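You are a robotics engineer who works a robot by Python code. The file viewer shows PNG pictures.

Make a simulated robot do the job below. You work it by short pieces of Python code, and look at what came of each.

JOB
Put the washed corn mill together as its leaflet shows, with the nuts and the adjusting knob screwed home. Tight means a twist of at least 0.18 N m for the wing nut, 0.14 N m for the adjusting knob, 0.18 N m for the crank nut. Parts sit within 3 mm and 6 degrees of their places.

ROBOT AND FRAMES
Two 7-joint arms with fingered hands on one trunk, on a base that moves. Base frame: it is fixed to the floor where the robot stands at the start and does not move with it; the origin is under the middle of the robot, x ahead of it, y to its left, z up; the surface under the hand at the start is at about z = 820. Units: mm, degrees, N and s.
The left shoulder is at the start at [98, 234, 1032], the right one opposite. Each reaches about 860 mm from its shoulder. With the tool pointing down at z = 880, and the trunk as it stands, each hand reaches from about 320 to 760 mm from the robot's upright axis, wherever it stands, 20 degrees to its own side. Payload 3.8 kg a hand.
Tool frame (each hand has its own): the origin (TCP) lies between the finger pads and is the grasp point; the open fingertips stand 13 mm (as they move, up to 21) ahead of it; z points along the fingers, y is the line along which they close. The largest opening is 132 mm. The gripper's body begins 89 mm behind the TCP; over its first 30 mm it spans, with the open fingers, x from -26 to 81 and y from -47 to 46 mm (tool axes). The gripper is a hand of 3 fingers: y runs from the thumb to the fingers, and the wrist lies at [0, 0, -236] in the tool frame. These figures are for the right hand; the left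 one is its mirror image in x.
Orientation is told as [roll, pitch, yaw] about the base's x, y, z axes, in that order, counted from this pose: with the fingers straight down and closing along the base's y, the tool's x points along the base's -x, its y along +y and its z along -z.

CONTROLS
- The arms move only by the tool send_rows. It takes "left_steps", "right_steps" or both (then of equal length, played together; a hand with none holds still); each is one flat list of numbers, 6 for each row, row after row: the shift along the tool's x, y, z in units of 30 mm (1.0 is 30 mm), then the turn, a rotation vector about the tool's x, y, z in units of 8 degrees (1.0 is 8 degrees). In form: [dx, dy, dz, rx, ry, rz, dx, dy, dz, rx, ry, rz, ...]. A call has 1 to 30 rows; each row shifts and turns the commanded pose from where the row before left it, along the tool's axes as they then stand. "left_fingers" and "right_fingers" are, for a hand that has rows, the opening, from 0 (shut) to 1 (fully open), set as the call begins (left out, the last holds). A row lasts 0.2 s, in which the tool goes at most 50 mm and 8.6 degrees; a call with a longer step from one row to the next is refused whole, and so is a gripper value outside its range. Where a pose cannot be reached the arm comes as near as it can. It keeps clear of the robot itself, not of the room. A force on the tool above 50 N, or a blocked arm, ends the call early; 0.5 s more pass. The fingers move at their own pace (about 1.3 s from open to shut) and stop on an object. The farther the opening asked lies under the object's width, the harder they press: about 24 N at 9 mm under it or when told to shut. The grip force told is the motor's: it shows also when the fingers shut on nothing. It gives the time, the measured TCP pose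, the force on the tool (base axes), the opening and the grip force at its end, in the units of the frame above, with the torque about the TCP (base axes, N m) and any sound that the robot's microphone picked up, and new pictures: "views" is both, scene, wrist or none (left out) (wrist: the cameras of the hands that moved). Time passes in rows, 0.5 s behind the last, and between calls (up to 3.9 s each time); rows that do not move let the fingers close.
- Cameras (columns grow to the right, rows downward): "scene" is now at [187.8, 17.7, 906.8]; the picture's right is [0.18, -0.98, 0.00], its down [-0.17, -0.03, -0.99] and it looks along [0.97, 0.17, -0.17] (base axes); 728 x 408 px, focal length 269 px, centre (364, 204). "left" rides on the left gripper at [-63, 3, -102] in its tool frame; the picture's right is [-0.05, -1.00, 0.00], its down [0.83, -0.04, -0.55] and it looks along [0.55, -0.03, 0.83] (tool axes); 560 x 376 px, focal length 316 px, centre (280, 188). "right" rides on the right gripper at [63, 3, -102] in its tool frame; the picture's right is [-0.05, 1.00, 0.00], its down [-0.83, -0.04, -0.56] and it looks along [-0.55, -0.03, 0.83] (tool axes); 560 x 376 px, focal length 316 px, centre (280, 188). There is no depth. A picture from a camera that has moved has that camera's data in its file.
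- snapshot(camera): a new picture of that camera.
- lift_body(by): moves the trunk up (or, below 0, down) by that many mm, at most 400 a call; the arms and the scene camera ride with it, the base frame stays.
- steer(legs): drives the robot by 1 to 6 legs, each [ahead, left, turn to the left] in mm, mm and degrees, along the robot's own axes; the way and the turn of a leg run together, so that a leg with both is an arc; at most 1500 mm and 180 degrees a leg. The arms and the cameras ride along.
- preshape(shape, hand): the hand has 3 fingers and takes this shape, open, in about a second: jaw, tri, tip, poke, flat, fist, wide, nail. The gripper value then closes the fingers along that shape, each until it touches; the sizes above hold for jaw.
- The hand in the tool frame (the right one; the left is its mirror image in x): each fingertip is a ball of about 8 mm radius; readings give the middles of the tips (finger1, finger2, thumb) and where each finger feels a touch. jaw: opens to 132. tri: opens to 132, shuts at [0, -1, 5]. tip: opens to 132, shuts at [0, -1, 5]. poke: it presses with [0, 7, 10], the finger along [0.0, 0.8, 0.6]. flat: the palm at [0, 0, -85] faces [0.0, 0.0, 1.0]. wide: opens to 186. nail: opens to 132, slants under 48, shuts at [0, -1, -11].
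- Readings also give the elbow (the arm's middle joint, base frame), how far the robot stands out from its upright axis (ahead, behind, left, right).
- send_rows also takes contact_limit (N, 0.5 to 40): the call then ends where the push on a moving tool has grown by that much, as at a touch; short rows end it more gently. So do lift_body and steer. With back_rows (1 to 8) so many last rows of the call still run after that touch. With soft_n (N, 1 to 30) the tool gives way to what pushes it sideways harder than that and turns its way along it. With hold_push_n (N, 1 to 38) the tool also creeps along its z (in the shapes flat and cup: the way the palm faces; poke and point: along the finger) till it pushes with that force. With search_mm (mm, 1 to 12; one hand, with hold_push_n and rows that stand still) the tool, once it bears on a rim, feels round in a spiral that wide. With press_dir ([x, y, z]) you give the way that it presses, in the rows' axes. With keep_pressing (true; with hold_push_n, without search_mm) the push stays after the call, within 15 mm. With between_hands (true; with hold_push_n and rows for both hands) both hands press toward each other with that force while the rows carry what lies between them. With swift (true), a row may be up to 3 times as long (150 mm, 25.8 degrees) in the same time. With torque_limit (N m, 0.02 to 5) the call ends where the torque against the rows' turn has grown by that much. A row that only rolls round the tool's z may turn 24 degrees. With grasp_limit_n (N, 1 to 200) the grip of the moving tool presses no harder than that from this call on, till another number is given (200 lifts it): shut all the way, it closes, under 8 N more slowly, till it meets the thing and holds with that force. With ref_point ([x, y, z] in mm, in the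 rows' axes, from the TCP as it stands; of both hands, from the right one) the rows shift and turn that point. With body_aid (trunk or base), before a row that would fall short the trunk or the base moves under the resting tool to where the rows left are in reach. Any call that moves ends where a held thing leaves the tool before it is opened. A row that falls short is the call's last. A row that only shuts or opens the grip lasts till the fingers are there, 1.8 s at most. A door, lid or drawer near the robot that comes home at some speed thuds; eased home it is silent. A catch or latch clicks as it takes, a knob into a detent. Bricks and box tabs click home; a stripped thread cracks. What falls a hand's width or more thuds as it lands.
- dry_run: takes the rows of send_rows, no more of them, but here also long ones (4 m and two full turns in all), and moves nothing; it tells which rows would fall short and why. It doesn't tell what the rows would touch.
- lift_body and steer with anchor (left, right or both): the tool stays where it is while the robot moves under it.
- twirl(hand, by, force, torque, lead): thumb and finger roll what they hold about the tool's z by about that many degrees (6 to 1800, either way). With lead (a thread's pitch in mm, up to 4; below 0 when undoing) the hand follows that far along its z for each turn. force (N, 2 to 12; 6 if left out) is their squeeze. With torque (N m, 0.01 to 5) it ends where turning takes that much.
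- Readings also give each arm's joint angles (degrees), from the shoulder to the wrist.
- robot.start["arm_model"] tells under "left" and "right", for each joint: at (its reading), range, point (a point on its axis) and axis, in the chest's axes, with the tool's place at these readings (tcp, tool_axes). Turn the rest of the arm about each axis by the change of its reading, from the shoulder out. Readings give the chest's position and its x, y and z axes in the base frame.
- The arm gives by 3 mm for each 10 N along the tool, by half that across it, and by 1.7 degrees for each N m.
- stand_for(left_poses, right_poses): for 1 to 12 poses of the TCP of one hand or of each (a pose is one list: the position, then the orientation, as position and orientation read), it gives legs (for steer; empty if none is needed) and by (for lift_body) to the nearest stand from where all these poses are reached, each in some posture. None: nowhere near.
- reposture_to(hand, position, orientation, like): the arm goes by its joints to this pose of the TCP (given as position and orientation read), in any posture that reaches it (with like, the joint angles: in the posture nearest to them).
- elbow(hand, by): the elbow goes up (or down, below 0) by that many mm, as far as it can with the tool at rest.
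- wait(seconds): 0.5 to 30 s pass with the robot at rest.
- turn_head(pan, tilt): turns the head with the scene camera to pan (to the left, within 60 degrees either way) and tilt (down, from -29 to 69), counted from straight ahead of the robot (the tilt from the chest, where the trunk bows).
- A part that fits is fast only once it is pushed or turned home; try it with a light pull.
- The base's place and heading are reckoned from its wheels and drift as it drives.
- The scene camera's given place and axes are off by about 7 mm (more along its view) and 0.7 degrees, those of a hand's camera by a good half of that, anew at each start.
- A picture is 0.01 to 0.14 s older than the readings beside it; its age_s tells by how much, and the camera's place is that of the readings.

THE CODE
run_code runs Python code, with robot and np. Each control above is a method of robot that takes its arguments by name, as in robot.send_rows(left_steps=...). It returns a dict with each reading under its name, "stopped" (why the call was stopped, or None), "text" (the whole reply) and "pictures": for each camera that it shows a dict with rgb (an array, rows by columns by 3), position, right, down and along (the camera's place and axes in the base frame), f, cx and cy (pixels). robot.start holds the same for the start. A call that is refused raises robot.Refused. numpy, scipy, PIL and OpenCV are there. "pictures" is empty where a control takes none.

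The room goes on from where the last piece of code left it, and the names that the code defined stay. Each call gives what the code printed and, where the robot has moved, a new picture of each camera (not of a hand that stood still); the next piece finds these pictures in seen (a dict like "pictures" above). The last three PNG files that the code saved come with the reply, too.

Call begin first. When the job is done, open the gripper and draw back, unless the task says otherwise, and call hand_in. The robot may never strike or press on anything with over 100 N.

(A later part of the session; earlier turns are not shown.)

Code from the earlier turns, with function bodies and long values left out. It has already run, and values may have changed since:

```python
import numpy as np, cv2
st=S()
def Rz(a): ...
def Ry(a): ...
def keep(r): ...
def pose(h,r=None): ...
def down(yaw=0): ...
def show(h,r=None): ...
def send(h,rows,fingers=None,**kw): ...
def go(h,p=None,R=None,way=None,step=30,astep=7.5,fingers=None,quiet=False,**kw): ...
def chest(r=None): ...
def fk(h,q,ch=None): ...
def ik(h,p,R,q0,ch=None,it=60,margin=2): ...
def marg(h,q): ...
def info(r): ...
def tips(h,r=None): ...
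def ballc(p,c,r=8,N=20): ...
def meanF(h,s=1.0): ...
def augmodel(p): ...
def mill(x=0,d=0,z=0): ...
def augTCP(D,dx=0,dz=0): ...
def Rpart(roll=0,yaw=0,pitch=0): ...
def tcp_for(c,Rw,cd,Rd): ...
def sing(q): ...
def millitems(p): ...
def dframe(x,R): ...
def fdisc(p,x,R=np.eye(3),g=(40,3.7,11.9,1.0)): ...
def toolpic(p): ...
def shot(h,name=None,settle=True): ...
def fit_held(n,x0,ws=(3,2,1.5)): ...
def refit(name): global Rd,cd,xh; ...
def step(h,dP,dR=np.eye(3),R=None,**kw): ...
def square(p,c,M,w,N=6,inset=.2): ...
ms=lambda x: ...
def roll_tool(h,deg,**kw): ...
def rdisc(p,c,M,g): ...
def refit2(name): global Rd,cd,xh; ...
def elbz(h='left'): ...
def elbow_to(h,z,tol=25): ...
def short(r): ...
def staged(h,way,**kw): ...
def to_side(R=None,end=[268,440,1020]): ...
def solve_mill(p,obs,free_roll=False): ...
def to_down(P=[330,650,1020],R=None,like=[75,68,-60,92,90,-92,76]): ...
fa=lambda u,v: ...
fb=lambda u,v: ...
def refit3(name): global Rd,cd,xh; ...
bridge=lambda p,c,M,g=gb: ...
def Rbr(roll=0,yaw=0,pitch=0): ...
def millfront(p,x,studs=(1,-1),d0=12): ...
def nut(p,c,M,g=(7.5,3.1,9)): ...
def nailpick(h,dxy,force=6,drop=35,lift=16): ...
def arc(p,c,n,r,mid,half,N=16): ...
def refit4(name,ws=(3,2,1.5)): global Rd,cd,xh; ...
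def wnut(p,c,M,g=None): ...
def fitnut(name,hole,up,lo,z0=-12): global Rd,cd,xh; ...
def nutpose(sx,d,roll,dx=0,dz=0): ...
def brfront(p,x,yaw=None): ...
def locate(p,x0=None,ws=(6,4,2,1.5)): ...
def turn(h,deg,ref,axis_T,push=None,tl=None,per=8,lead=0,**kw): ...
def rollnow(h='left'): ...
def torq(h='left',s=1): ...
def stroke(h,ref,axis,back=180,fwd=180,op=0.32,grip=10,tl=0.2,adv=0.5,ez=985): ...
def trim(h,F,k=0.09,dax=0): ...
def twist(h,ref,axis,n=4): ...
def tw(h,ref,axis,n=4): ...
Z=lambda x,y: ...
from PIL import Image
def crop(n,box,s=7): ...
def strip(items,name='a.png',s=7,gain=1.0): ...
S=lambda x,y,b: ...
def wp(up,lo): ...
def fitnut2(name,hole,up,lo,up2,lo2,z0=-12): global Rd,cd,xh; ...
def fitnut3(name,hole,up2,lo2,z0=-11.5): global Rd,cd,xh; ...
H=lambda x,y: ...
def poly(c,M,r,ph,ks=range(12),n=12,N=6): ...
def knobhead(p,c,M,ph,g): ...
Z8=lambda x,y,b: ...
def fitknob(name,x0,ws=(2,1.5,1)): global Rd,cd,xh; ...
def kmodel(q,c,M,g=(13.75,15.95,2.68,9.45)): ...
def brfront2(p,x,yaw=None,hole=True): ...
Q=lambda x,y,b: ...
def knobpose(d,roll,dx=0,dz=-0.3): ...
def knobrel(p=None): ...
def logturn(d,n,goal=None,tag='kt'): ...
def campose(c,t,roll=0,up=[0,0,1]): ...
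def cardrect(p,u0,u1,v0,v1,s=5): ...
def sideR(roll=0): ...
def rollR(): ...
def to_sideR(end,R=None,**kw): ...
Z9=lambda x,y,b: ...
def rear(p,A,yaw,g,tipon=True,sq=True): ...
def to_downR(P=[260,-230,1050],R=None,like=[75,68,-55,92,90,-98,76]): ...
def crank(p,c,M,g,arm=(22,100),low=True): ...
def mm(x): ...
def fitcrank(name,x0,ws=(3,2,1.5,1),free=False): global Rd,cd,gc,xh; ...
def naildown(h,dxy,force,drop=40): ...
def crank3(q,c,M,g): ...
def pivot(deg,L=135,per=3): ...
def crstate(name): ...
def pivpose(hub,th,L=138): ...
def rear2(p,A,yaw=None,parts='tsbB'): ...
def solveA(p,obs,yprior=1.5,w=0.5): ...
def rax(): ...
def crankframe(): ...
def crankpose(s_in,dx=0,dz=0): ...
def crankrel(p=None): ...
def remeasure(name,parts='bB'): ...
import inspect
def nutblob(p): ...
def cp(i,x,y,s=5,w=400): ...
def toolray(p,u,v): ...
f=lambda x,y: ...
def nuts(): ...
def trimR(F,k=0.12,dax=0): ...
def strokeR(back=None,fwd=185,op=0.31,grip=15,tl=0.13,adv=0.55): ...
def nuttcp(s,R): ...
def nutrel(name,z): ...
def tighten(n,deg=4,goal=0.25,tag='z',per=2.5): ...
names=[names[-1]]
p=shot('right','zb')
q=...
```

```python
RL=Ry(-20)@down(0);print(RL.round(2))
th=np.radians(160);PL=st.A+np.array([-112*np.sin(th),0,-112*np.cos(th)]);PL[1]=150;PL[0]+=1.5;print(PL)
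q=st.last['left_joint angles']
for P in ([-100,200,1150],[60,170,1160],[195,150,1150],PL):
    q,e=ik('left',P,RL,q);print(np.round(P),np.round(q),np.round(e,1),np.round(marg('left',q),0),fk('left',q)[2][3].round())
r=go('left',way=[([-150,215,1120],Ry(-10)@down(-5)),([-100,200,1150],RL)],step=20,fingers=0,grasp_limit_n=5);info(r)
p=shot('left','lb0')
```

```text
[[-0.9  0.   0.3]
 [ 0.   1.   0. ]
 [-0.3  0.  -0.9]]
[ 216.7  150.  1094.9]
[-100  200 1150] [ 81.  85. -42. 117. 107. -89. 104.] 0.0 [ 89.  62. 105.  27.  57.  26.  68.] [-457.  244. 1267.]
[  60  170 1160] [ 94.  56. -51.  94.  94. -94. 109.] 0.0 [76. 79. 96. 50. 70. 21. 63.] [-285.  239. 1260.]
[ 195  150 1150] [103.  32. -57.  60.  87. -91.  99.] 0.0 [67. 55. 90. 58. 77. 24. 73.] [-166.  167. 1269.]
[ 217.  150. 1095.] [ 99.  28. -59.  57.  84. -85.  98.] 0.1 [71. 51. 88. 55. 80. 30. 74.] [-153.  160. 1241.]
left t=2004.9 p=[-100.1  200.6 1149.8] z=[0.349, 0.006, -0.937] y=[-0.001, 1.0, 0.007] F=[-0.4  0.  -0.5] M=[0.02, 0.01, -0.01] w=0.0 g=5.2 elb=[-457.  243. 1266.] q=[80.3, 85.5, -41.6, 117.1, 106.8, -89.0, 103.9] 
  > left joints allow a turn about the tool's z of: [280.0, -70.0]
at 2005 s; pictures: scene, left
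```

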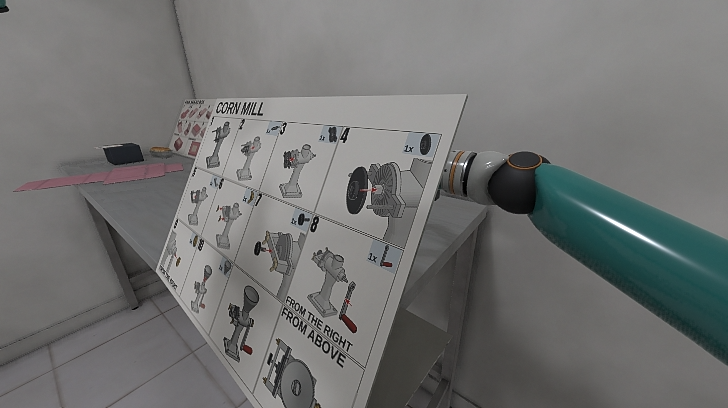

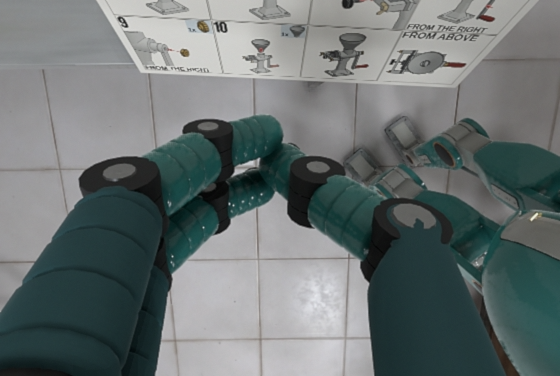

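```python
r=turn('right',-(rollR()+75),st.nax,rax());show('right');print(nuts())
r=go('left',way=[([60,170,1160],RL),([195,150,1150],RL)],step=20);info(r)
r=keep(robot.turn_head(pan=-5,tilt=0))
p=shot('left','lb1');Image.fromarray(p['rgb']).resize((1120,752),Image.LANCZOS).save('a.png')
p=shot('right','zc');print(nutrel('zc',3.5),nuts())
```

```text
right t=2007.5 p=[253.4 178.5 986.8] z=[-0.054, 0.999, 0.007] y=[0.259, 0.007, 0.966] F=[ 0.9 -0.9 -0.9] M=[0.02, 0.02, 0.02] w=42.8 g=0.0 elb=[ 116. -309.  949.] q=[43.4, 13.4, -12.2, 70.5, 93.1, -33.9, -52.9] 
[ 0.2 13.7 -0. ]
left t=2011.0 p=[ 194.8  149.2 1149.6] z=[0.34, 0.002, -0.94] y=[0.004, 1.0, 0.003] F=[-0.7  0.1  0.1] M=[0.0, 0.0, 0.06] w=0.0 g=5.3 elb=[-168.  163. 1266.] q=[102.9, 32.0, -57.6, 59.8, 87.2, -90.4, 98.7] 
  > left joints allow a turn about the tool's z of: [270.0, -70.0]
(array([277.8, 167.8]), array([0.2, 2.6, 3.5])) [ 0.2 13.7  0. ]
at 2013 s; pictures: scene, right, left, a.png
```

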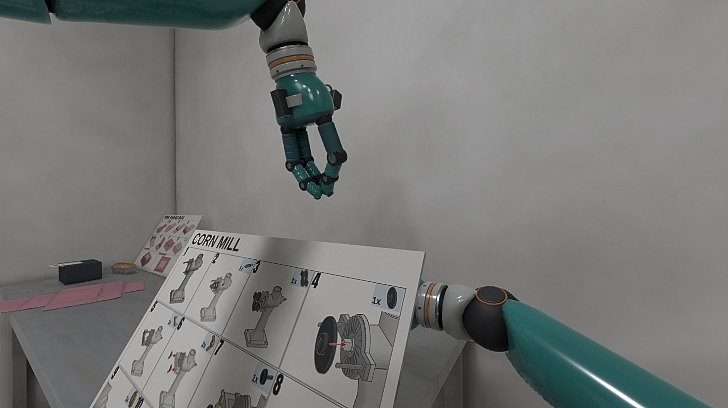

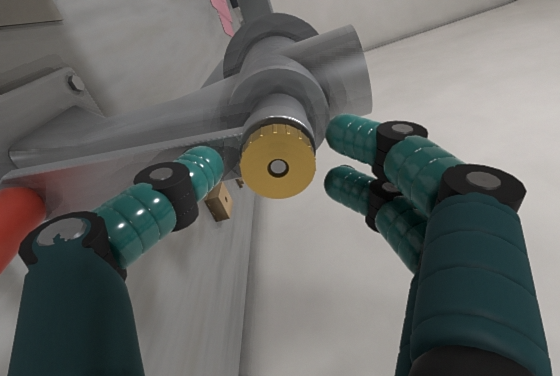

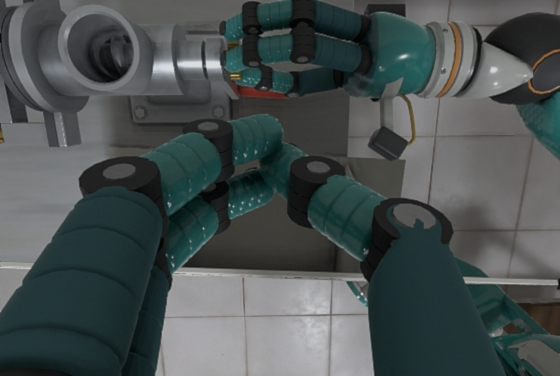

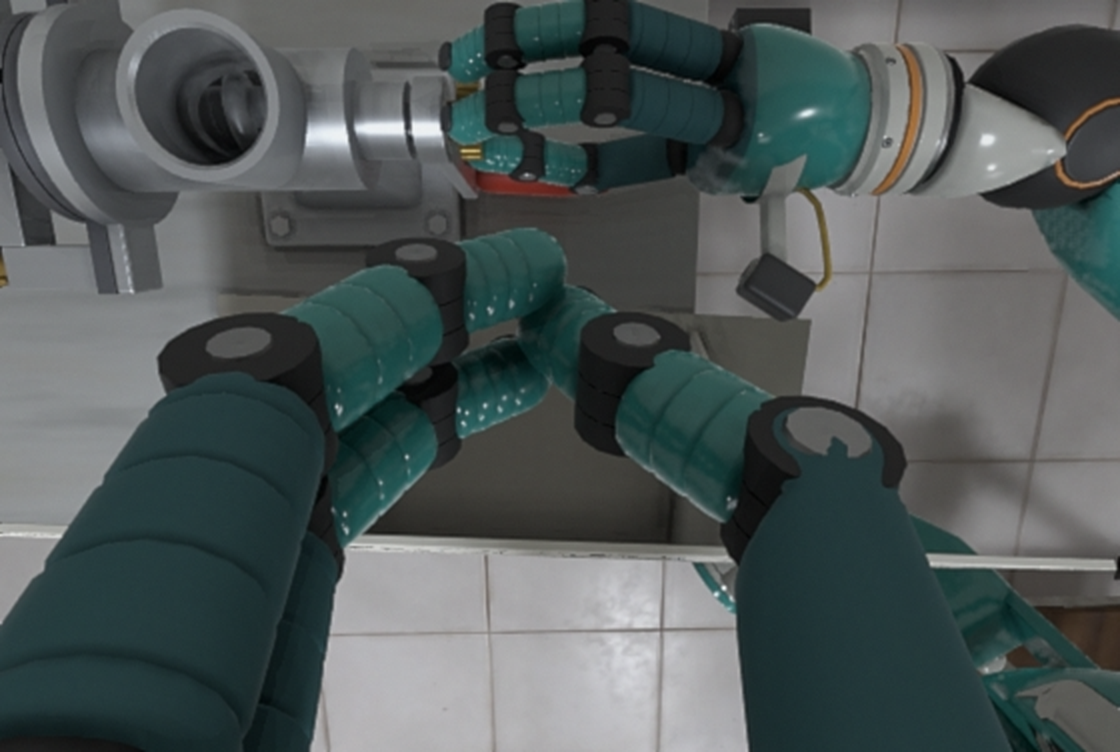

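```python
r=go('left',PL,RL,step=10);info(r)
FL0,ML0=meanF('left',1.5);print('left zero',FL0,ML0)
r=step('right',0.4*rax(),quiet=True)
r=send('right',[[0]*6]*4,fingers=0,grasp_limit_n=20);show('right');print(nuts(),tw('right',st.nax,rax(),3),st.last['right_grip_force'])
names=[];shot('right','zd',settle=False);names.append('zd')
print(tighten(3,deg=20,goal=0.35,per=3))
strip([(n,(226,92,326,205)) for n in names],'b.png',4,1.25)
```

```text
left t=2015.1 p=[ 217.   152.2 1094. ] z=[0.342, 0.001, -0.94] y=[0.001, 1.0, 0.002] F=[ 0.4 -0.  -1.3] M=[0.03, 0.0, -0.02] w=0.0 g=5.1 elb=[-155.  161. 1248.] q=[99.5, 28.6, -60.7, 56.8, 85.2, -84.5, 97.4] 
  > left joints allow a turn about the tool's z of: [270.0, -70.0]
left zero [-0.6  0.6  0.5] [-0. -0. -0.]
right t=2018.8 p=[253.4 178.9 986.5] z=[-0.052, 0.999, 0.008] y=[0.262, 0.005, 0.965] F=[ 0.6  0.  -0.4] M=[0.01, -0.0, -0.02] w=22.7 g=19.8 elb=[ 114. -314.  947.] q=[43.3, 13.2, -12.1, 70.2, 93.4, -33.9, -53.2] 
    right_touch [[9.4, 14.5, 5.1], [-8.5, 13.9, 5.8], [-0.6, -12.3, 3.3]]
[ 0.3 14.1 -0.3] (-0.004888973058691865, '-0.015 0.002 -0.002', array([0.1, 0.2, 0.1])) 20.2
-54.9 0.034 ('0.015 0.062 0.027', array([-2.7, -0.1,  4. ])) [ 0.5 13.7  1.8] 21.9 [[9.0, 12.2, 3.6], [-9.9, 13.5, 4.2], [-0.7, -11.1, 2.7]]
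-35.1 0.169 ('0.152 0.197 0.158', array([-0.8,  0.4,  3.7])) [ 0.7 13.9  2. ] 22.1 [[8.3, 11.4, 3.7], [-10.5, 15.0, 5.8], [-1.1, -11.0, 2.7]]
-15.2 0.211 ('0.200 0.212 0.222', array([-0.3, -0.3,  4.6])) [ 2.3 13.7  3.5] 21.5 [[8.1, 10.3, 3.7], [-9.7, 16.6, 4.8], [0.7, -11.0, 3.8]]
None
at 2030 s; pictures: scene, right, left, b.png
```

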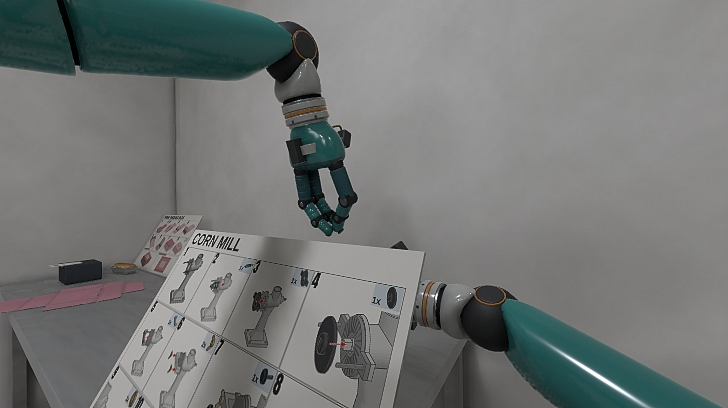

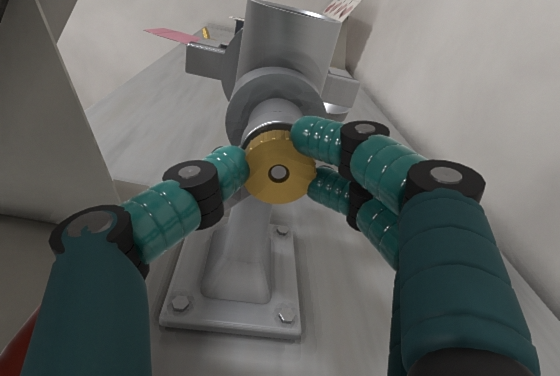

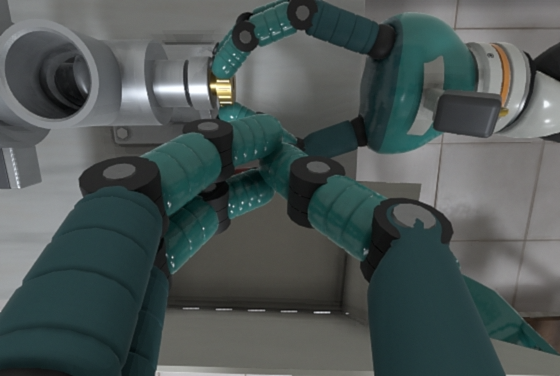

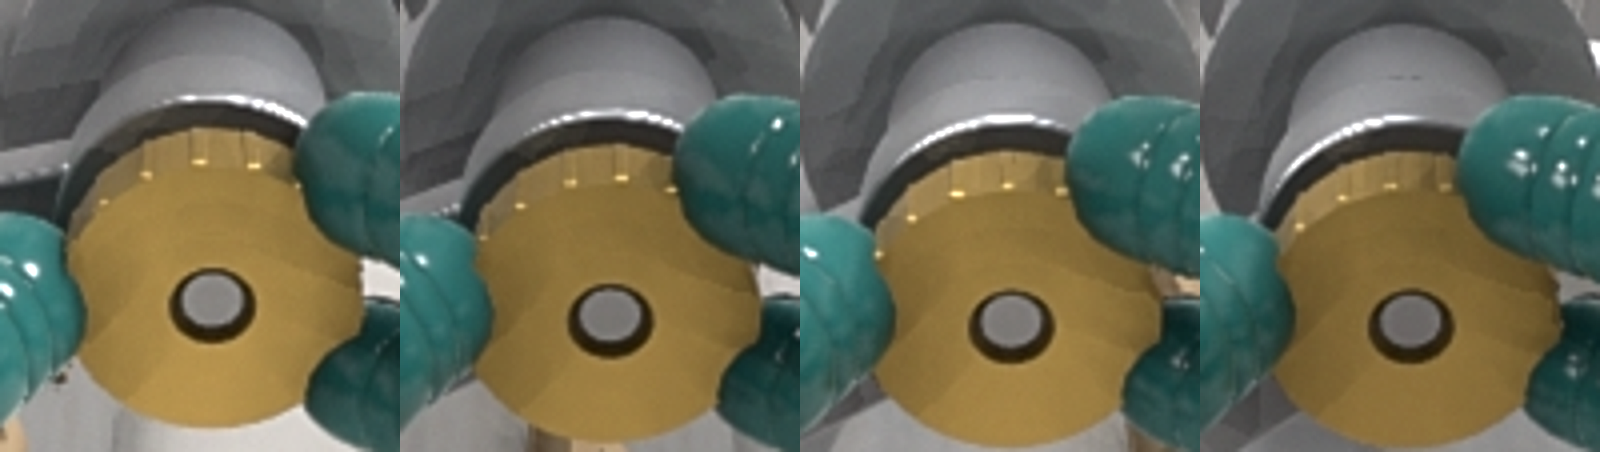

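```python
P,R=pose('right');r=step('right',-R[:,0]*1.3,quiet=True);print(tw('right',st.nax,rax(),2),st.last['right_touch'])
names=[names[-1]]
print(tighten(4,deg=15,goal=0.35,per=3));print(meanF('left',0.5))
strip([(n,(226,92,326,205)) for n in names],'b.png',3,1.25)
p=shot('left','lb2',settle=False);Image.fromarray(p['rgb']).resize((1120,752),Image.LANCZOS).save('a.png')
```

```text
(0.20342948733363103, '0.172 0.235', array([ 0.5, -0.3,  5.9])) [[8.1, 10.4, 4.0], [-8.1, 16.5, 5.1], [0.5, -10.7, 3.4]]
-0.3 0.245 ('0.246 0.244 0.246', array([ 0.6, -0.5,  4.8])) [ 2.7 13.8  2.4] 20.6 [[8.3, 11.8, 5.1], [-7.8, 15.9, 4.6], [-0.3, -11.6, 4.5]]
14.7 0.19 ('0.181 0.192 0.196', array([1.8, 0.2, 3.1])) [ 1.7 13.5  1.5] 20.1 [[7.9, 11.8, 4.6], [-8.4, 14.4, 4.7], [0.2, -12.5, 3.7]]
29.7 0.238 ('0.250 0.234 0.229', array([1.5, 0.8, 3.8])) [ 2.  13.4  1.3] 20.1 [[8.3, 12.7, 4.9], [-8.4, 14.8, 5.4], [1.2, -12.0, 4.1]]
44.6 0.261 ('0.256 0.265 0.262', array([ 2.4, -0.3,  4.2])) [ 3.9 14.   0.6] 20.2 [[8.1, 13.3, 5.2], [-8.8, 15.3, 3.6], [0.9, -12.4, 4.0]]
None
(array([-0.1,  0.4, -0.3]), array([-0.,  0.,  0.]))
at 2043 s; pictures: scene, right, b.png, a.png
```

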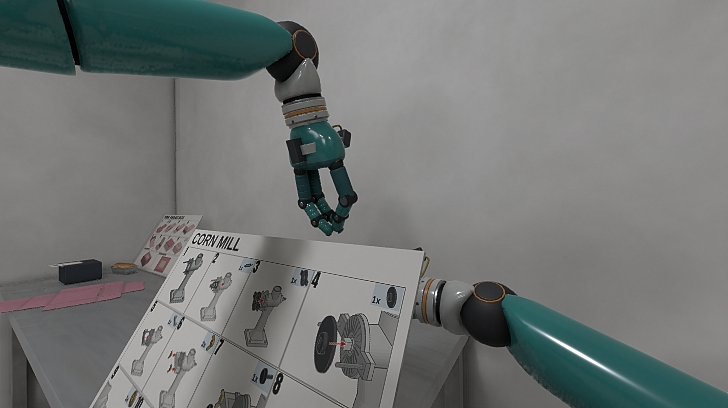

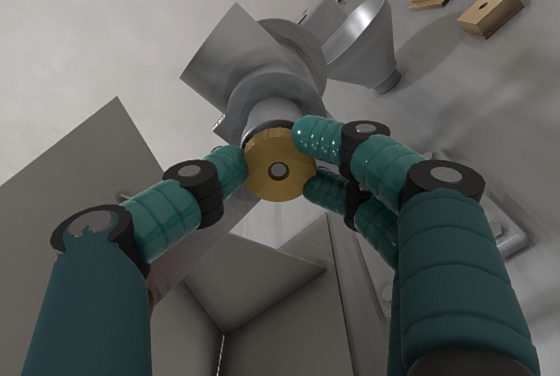

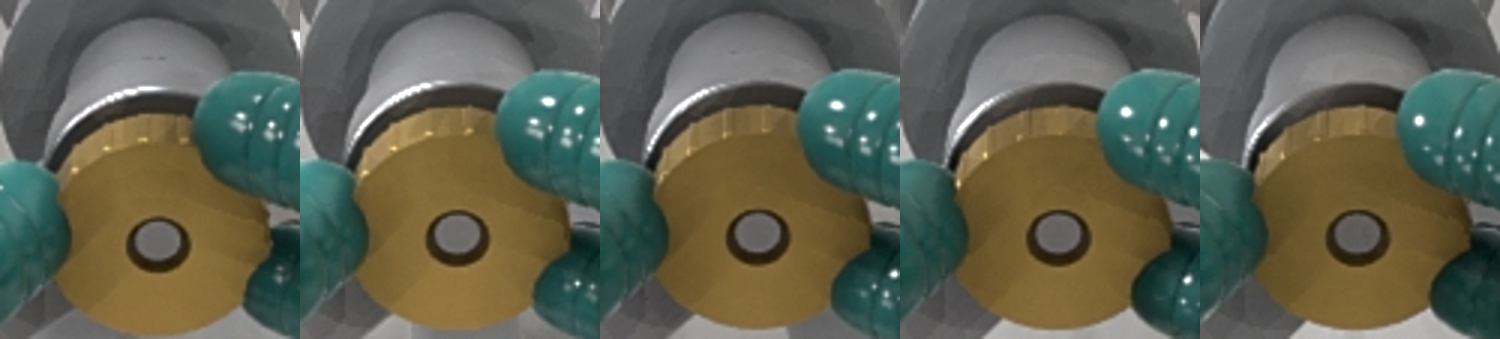

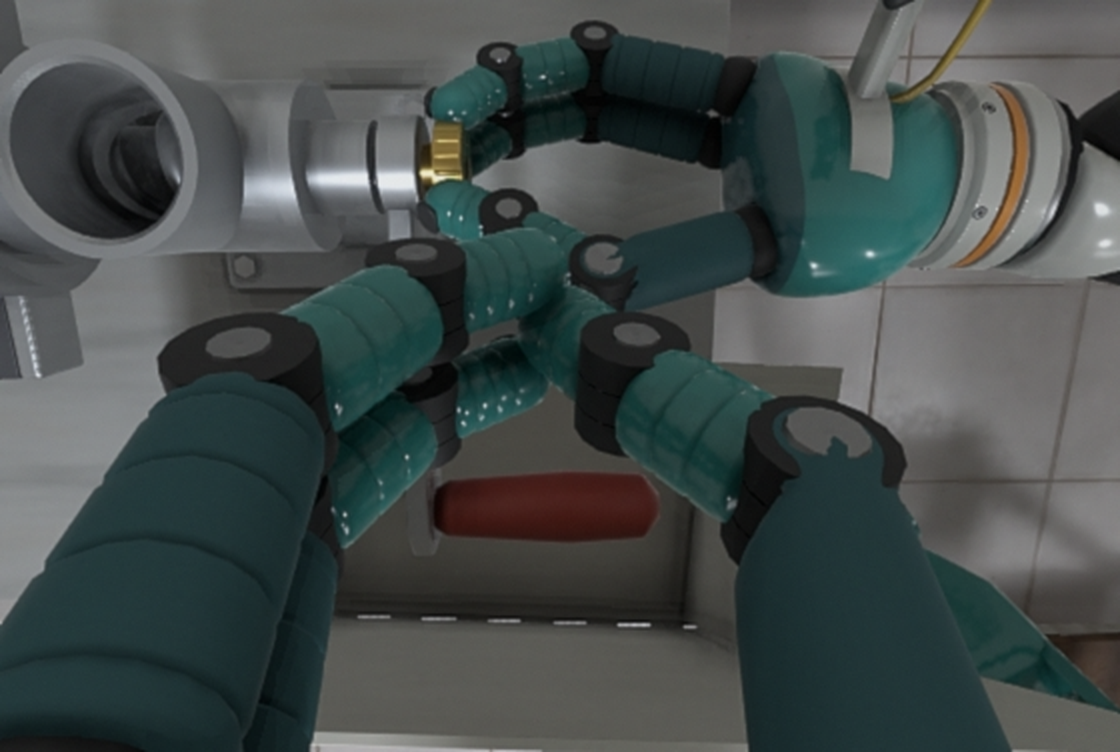

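```python
names=[names[-1]]
for i in range(6):
    ok=tighten(1,deg=14 if i<3 else 7,goal=0.27,per=3.5);FL,ML=meanF('left',0.5);print('    left',FL,st.last.get('left_touch'))
    if ok is not None or st.last.get('left_touch'): break
strip([(n,(226,92,326,205)) for n in names],'b.png',2,1.25)
p=shot('left','lb3',settle=False);Image.fromarray(p['rgb']).resize((1120,752),Image.LANCZOS).save('a.png')
```

```text
58.7 0.27 ('0.251 0.264 0.294', array([3. , 0.5, 3.2])) [ 3.2 13.   0.5] 20.9 [[7.6, 13.0, 4.4], [-8.3, 15.0, 3.3], [0.8, -11.9, 3.6]]
    left [-0.5  0.   0.1] None
72.9 0.246 ('0.251 0.222 0.264', array([4.2, 1.5, 2.4])) [ 3.1 12.8 -0.2] 21.5 [[7.7, 13.3, 4.4], [-7.5, 15.5, 3.8], [1.5, -12.1, 4.4]]
    left [ 0.1  0.6 -0.3] None
86.8 0.238 ('0.243 0.226 0.246', array([4.3, 2.9, 2.2])) [ 3.9 14.  -0. ] 21.5 [[8.0, 13.4, 4.0], [-7.9, 15.1, 3.3], [1.0, -11.5, 4.6]]
    left [-0.3 -0.6  1. ] None
93.7 0.21 ('0.213 0.214 0.202', array([3.9, 2.5, 1.6])) [ 3.8 14.  -0.1] 22.1 [[8.2, 12.7, 3.7], [-8.0, 15.2, 4.9], [0.5, -12.4, 2.8]]
    left [ 0.3  0.1 -0.1] None
101.0 0.178 ('0.199 0.192 0.145', array([2.9, 1.9, 1.1])) [ 3.4 14.2 -0.4] 22.7 [[8.2, 13.1, 3.5], [-9.0, 14.8, 4.6], [0.8, -11.5, 2.8]]
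    left [-0.7  0.3 -0.3] None
107.6 0.285 ('0.285 0.297 0.274', array([3.9, 2.4, 2.1])) [ 2.3 13.8 -1.2] 22.5 [[7.1, 13.1, 4.0], [-9.6, 14.6, 4.5], [1.1, -11.8, 3.1]]
    left [0.8 0.4 0. ] [None, [19.8, 22.3, -9.3], None]
at 2061 s; pictures: scene, right, b.png, a.png
```

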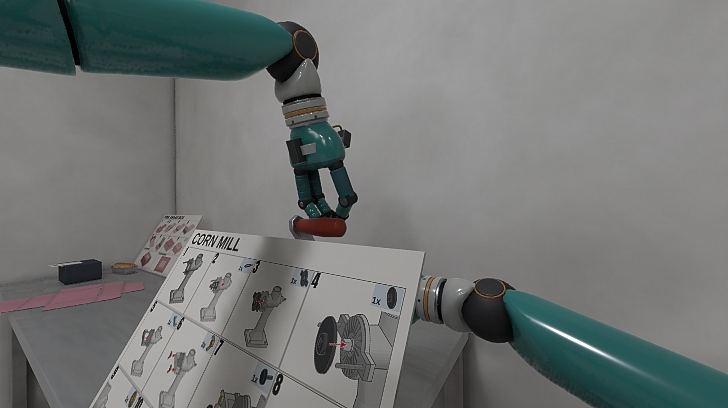

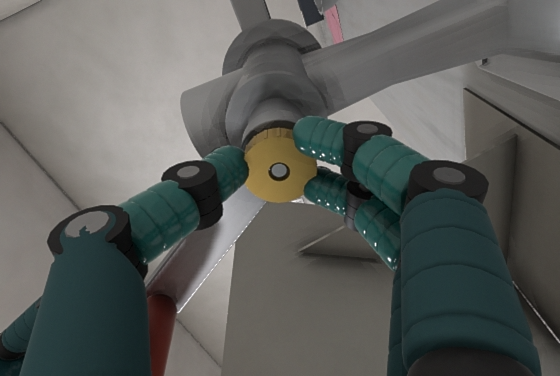

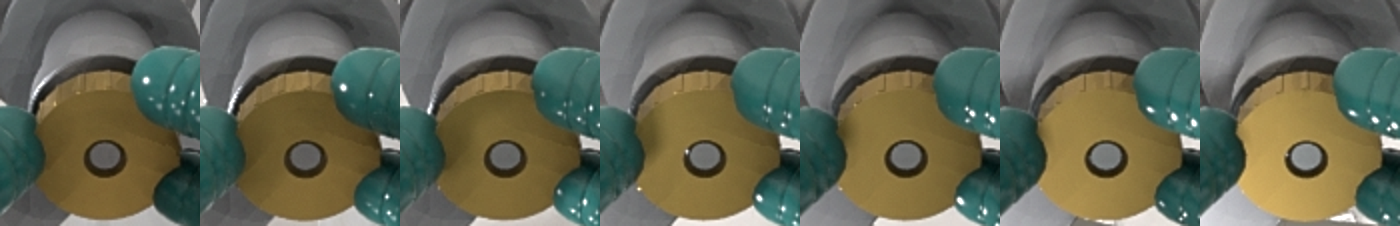

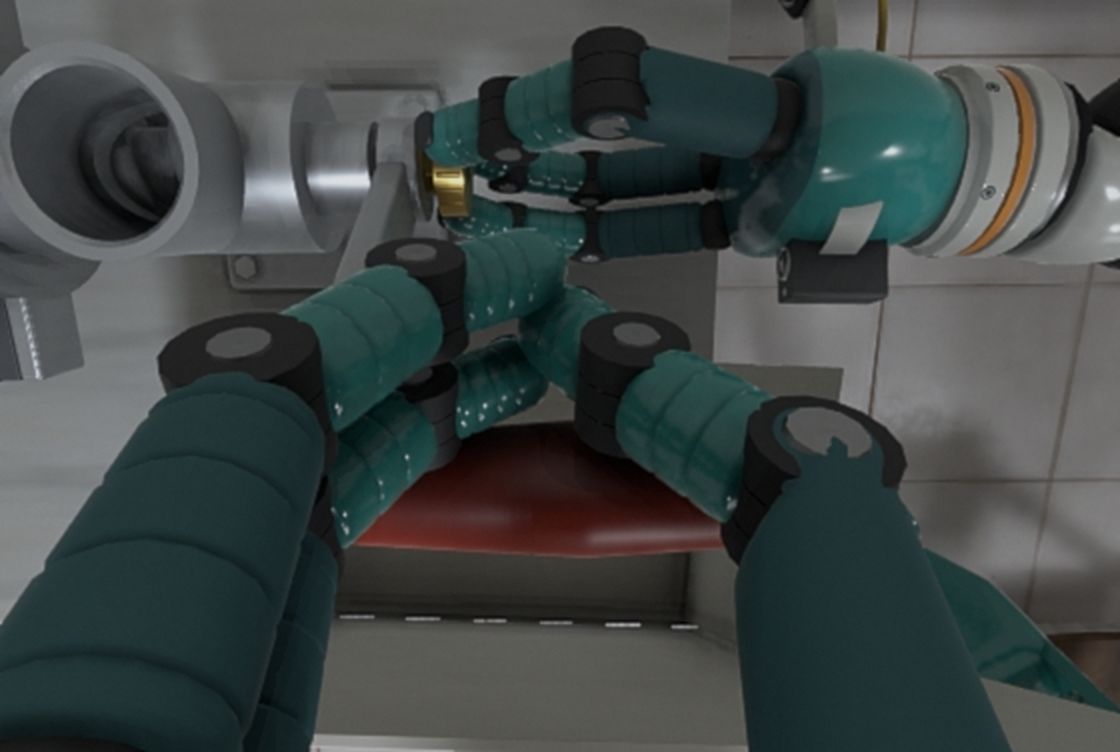

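```python
names=[names[-1]]
for i in range(2):
    r=turn('right',4,st.nax,rax(),per=2);info(r);t=tw('right',st.nax,rax(),4);FL,ML=meanF('left',0.5);print(round(rollR(),1),t,st.last['right_touch'],'left',FL,st.last.get('left_touch'))
    nm=f'zz{i}';shot('right',nm,settle=False);names.append(nm)
    if t[0]>0.295: break
strip([(n,(226,92,326,205)) for n in names],'b.png',5,1.25)
```

```text
> right joints allow a turn about the tool's z of: [70.0, -310.0]
111.6 (0.32357041656818986, '0.355 0.319 0.336 0.284', array([3.8, 2.1, 1.5])) [[7.1, 12.6, 4.2], [-9.3, 14.9, 5.2], [1.3, -11.8, 3.1]] left [ 1.3 -0.8  1.1] [None, [18.9, 22.8, -8.6], None]
at 2065 s; pictures: scene, right, b.png
```

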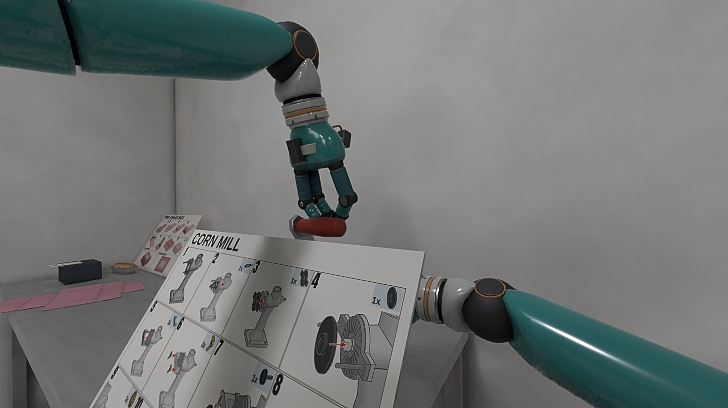

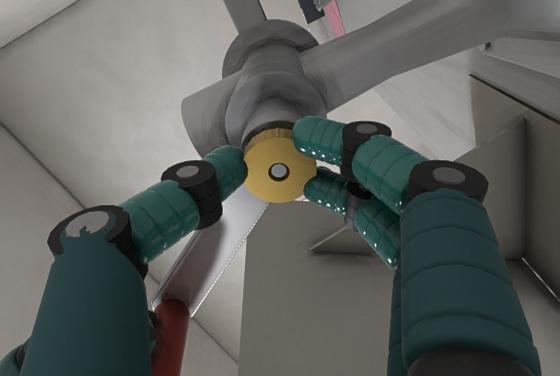

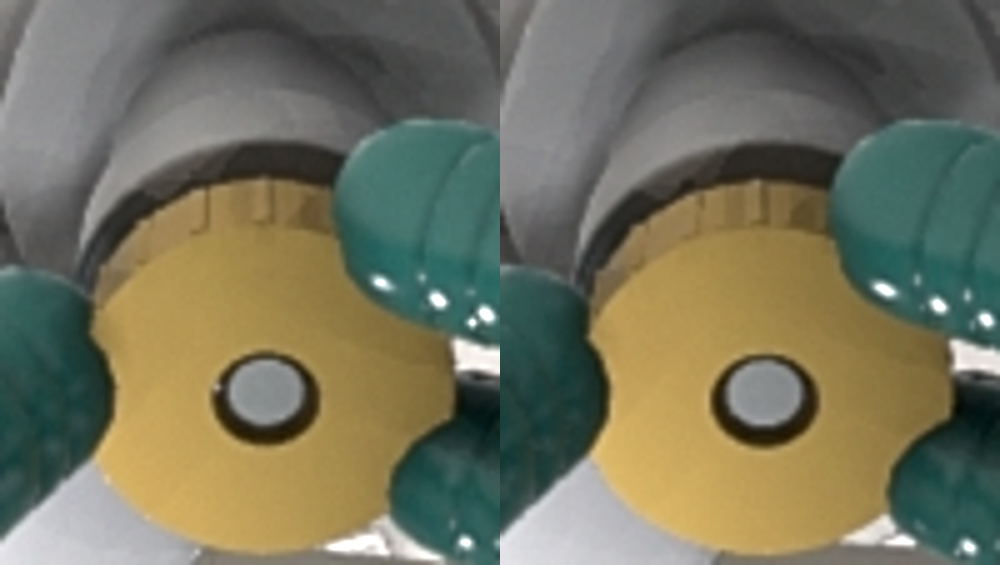

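```python
for d in (-40,-40,-30):
    r=turn('right',d,st.nax,rax(),per=4);info(r);t=tw('right',st.nax,rax(),2);print(round(rollR(),1),round(t[0],3),t[2],nuts())
    if short(r): break
p=shot('right','ze');Image.fromarray(p['rgb']).resize((1120,752),Image.LANCZOS).save('a.png')
```

```text
> right joints allow a turn about the tool's z of: [110.0, -270.0]
71.8 0.111 [4.2 1.4 2.7] [ 3.5 14.   0.6]
  > right joints allow a turn about the tool's z of: [150.0, -230.0]
31.8 0.132 [ 3.1 -0.1  3.2] [ 2.5 14.7  0.9]
  > right joints allow a turn about the tool's z of: [180.0, -190.0]
1.9 0.118 [1.4 0.2 2.9] [ 2.2 14.3  0.8]
at 2075 s; pictures: scene, right, a.png
```

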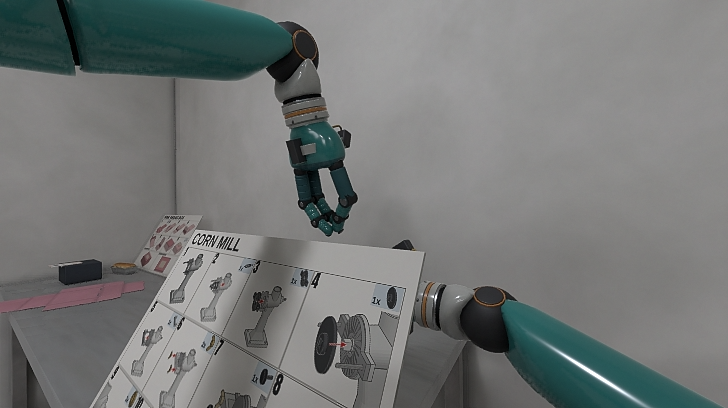

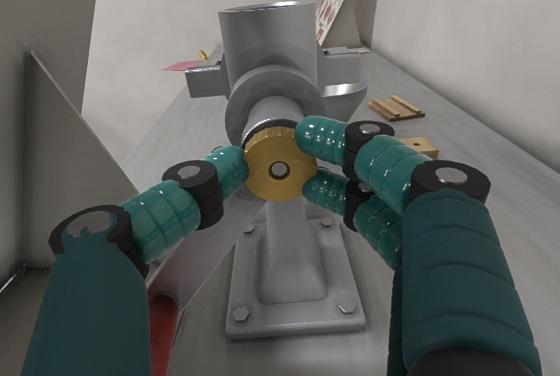

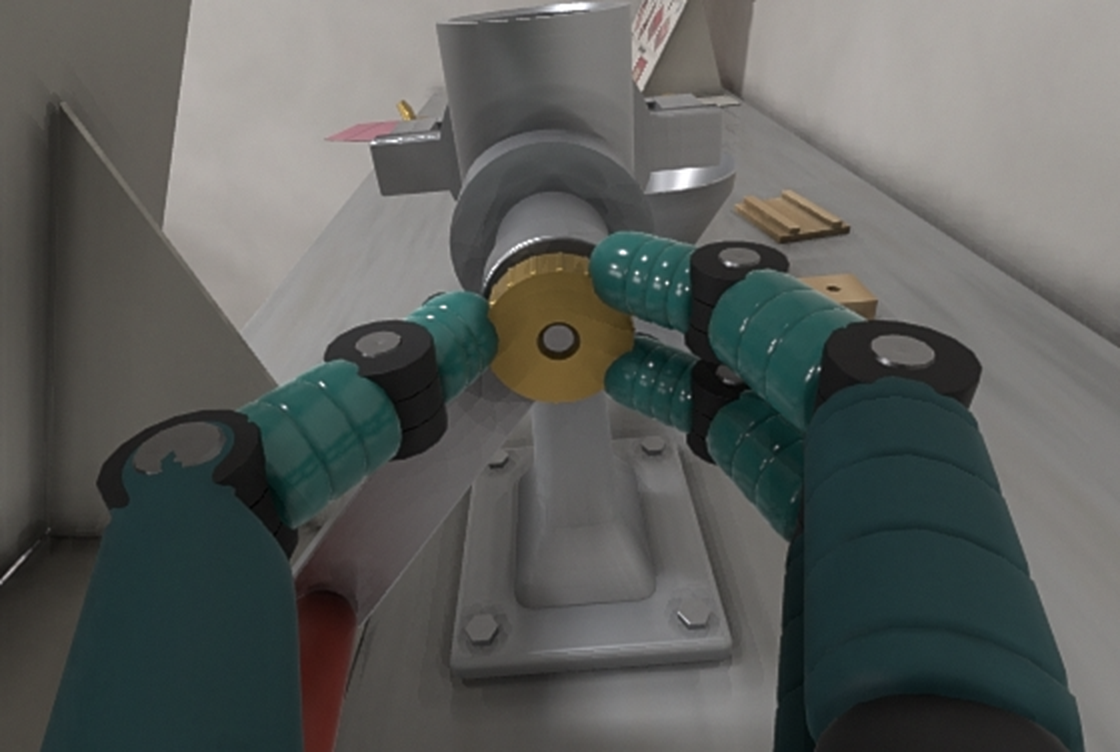

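```python
for d in (-20,-14):
    r=turn('right',d,st.nax,rax(),per=3);info(r);t=tw('right',st.nax,rax(),2);print(round(rollR(),1),round(t[0],3),t[2],nuts())
r=send('right',[[0]*6],fingers=0.33);info(r)
r=step('right',-40*rax(),step=8,quiet=True)
r=go('right',st.A-50*rax(),Rz(st.ry)@sideR(0),step=10)
p=shot('right','zf');Image.fromarray(p['rgb']).resize((1120,752),Image.LANCZOS).save('a.png')
p=shot('left','lb4',settle=False);strip([('lb4',(120,20,300,150))],'b.png',7,1.2)
```

```text
> right joints allow a turn about the tool's z of: [200.0, -170.0]
-18.0 0.07 [ 0.4 -0.2  4.2] [ 1.7 14.1  1.5]
  > right joints allow a turn about the tool's z of: [220.0, -160.0]
-31.8 0.036 [ 1.2 -0.4  3.9] [ 0.5 14.7  1.3]
  > left_mean force: [-0.1, 0.1, -0.02]
  > right_mean force: [-0.35, -0.39, 0.22]
  > right joints allow a turn about the tool's z of: [220.0, -160.0]
right t=2085.4 p=[254.2 131.6 989.9] z=[-0.04, 0.999, 0.002] y=[0.999, 0.04, -0.003] F=[ 0.9 -0.1  0.5] M=[-0.01, 0.01, 0.02] w=43.8 g=0.0 elb=[ 119. -360.  933.] q=[37.0, 19.7, -14.5, 81.4, 92.0, -32.3, 29.3]
at 2086 s; pictures: scene, right, a.png, b.png
```

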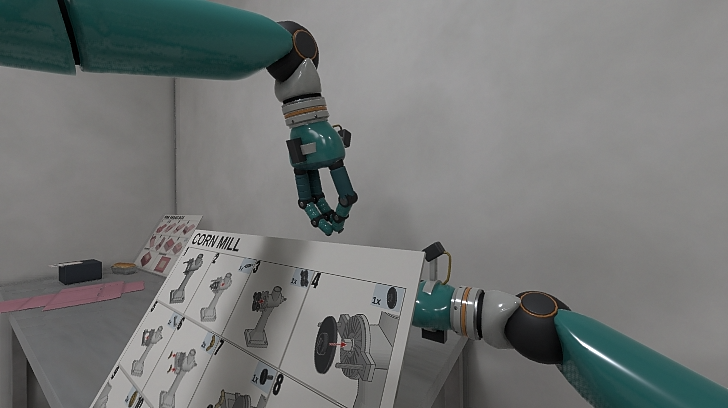

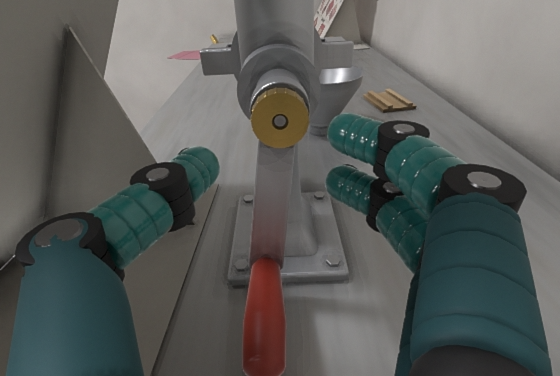

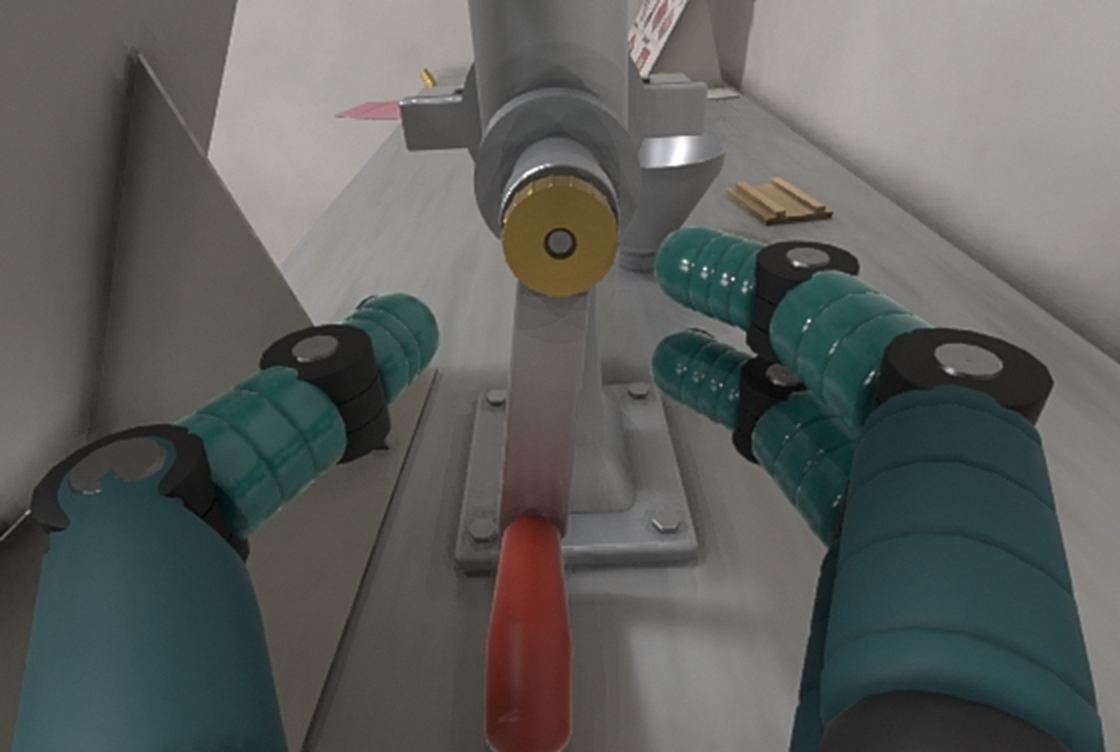

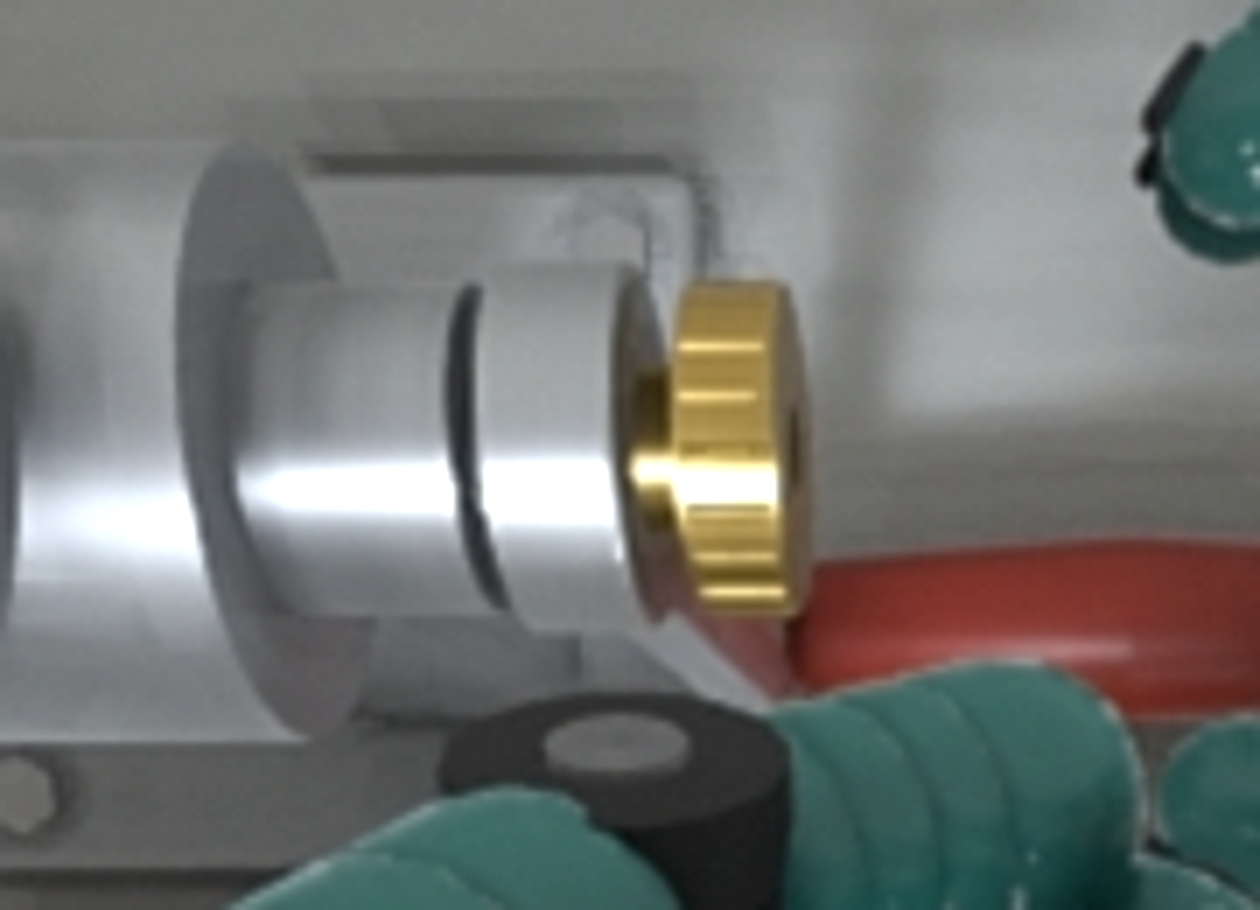

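```python
R0_=Rz(st.ry)@sideR(0);base=st.A+np.array([1.0,0,-47])
r=send('right',[[0]*6],fingers=0.42)
r=go('right',way=[(base-45*rax()+[-3,0,0],R0_),(base-10*rax()+[-3,0,0],R0_)],step=8)
r=go('right',base+14*rax()+[-3,0,0],R0_,step=3,contact_limit=5);print(r['stopped'])
p=shot('right','zg');Image.fromarray(p['rgb']).resize((1120,752),Image.LANCZOS).save('a.png')
```

```text
right t=2089.2 p=[252.  170.5 942.7] z=[-0.033, 0.999, -0.005] y=[0.999, 0.033, -0.005] F=[-0.7 -0.1 -0.3] M=[-0.01, 0.0, 0.02] w=55.0 g=0.1 elb=[ 100. -315.  934.] q=[40.5, 11.5, -11.6, 66.7, 98.0, -33.7, 12.6] 
right t=2091.3 p=[251.7 195.8 942.2] z=[-0.044, 0.999, -0.001] y=[0.999, 0.044, 0.003] F=[-0.5 -0.  -0.8] M=[0.02, -0.02, -0.03] w=55.0 g=0.1 elb=[  98. -292.  948.] q=[44.3, 8.6, -10.1, 60.0, 99.7, -34.4, 7.7] 
None
at 2092 s; pictures: scene, right, a.png
```

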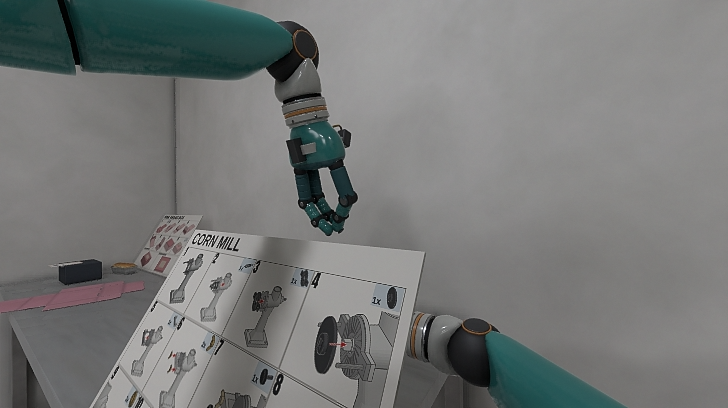

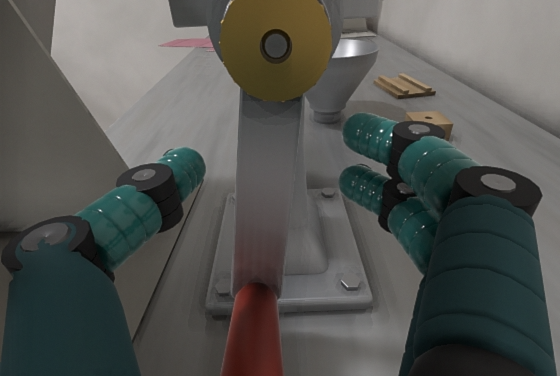

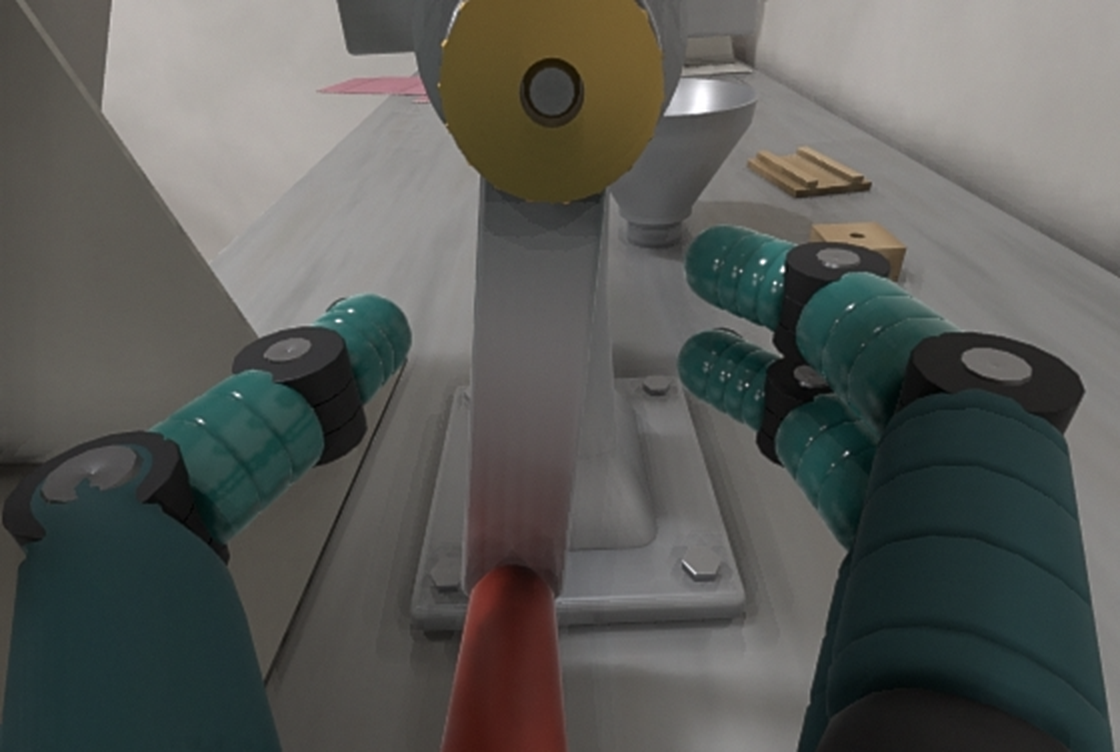

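```python
xr=Rz(st.ry)[:,0]
r=step('right',18.5*xr,step=1.5)
r=step('right',-10*xr,step=3,quiet=True)
p=shot('right','zh');Image.fromarray(p['rgb']).resize((1120,752),Image.LANCZOS).save('a.png')
```

```text
right t=2094.8 p=[269.3 196.6 943.3] z=[-0.042, 0.999, -0.001] y=[0.999, 0.042, 0.003] F=[-0.1 -0.7  0.7] M=[0.02, -0.01, 0.01] w=55.8 g=0.0 elb=[ 103. -281.  956.] q=[47.0, 8.7, -7.5, 54.7, 102.1, -36.9, 3.7] 
    right_touch [None, None, [-0.7, -28.7, 4.2]]
at 2096 s; pictures: scene, right, a.png
```

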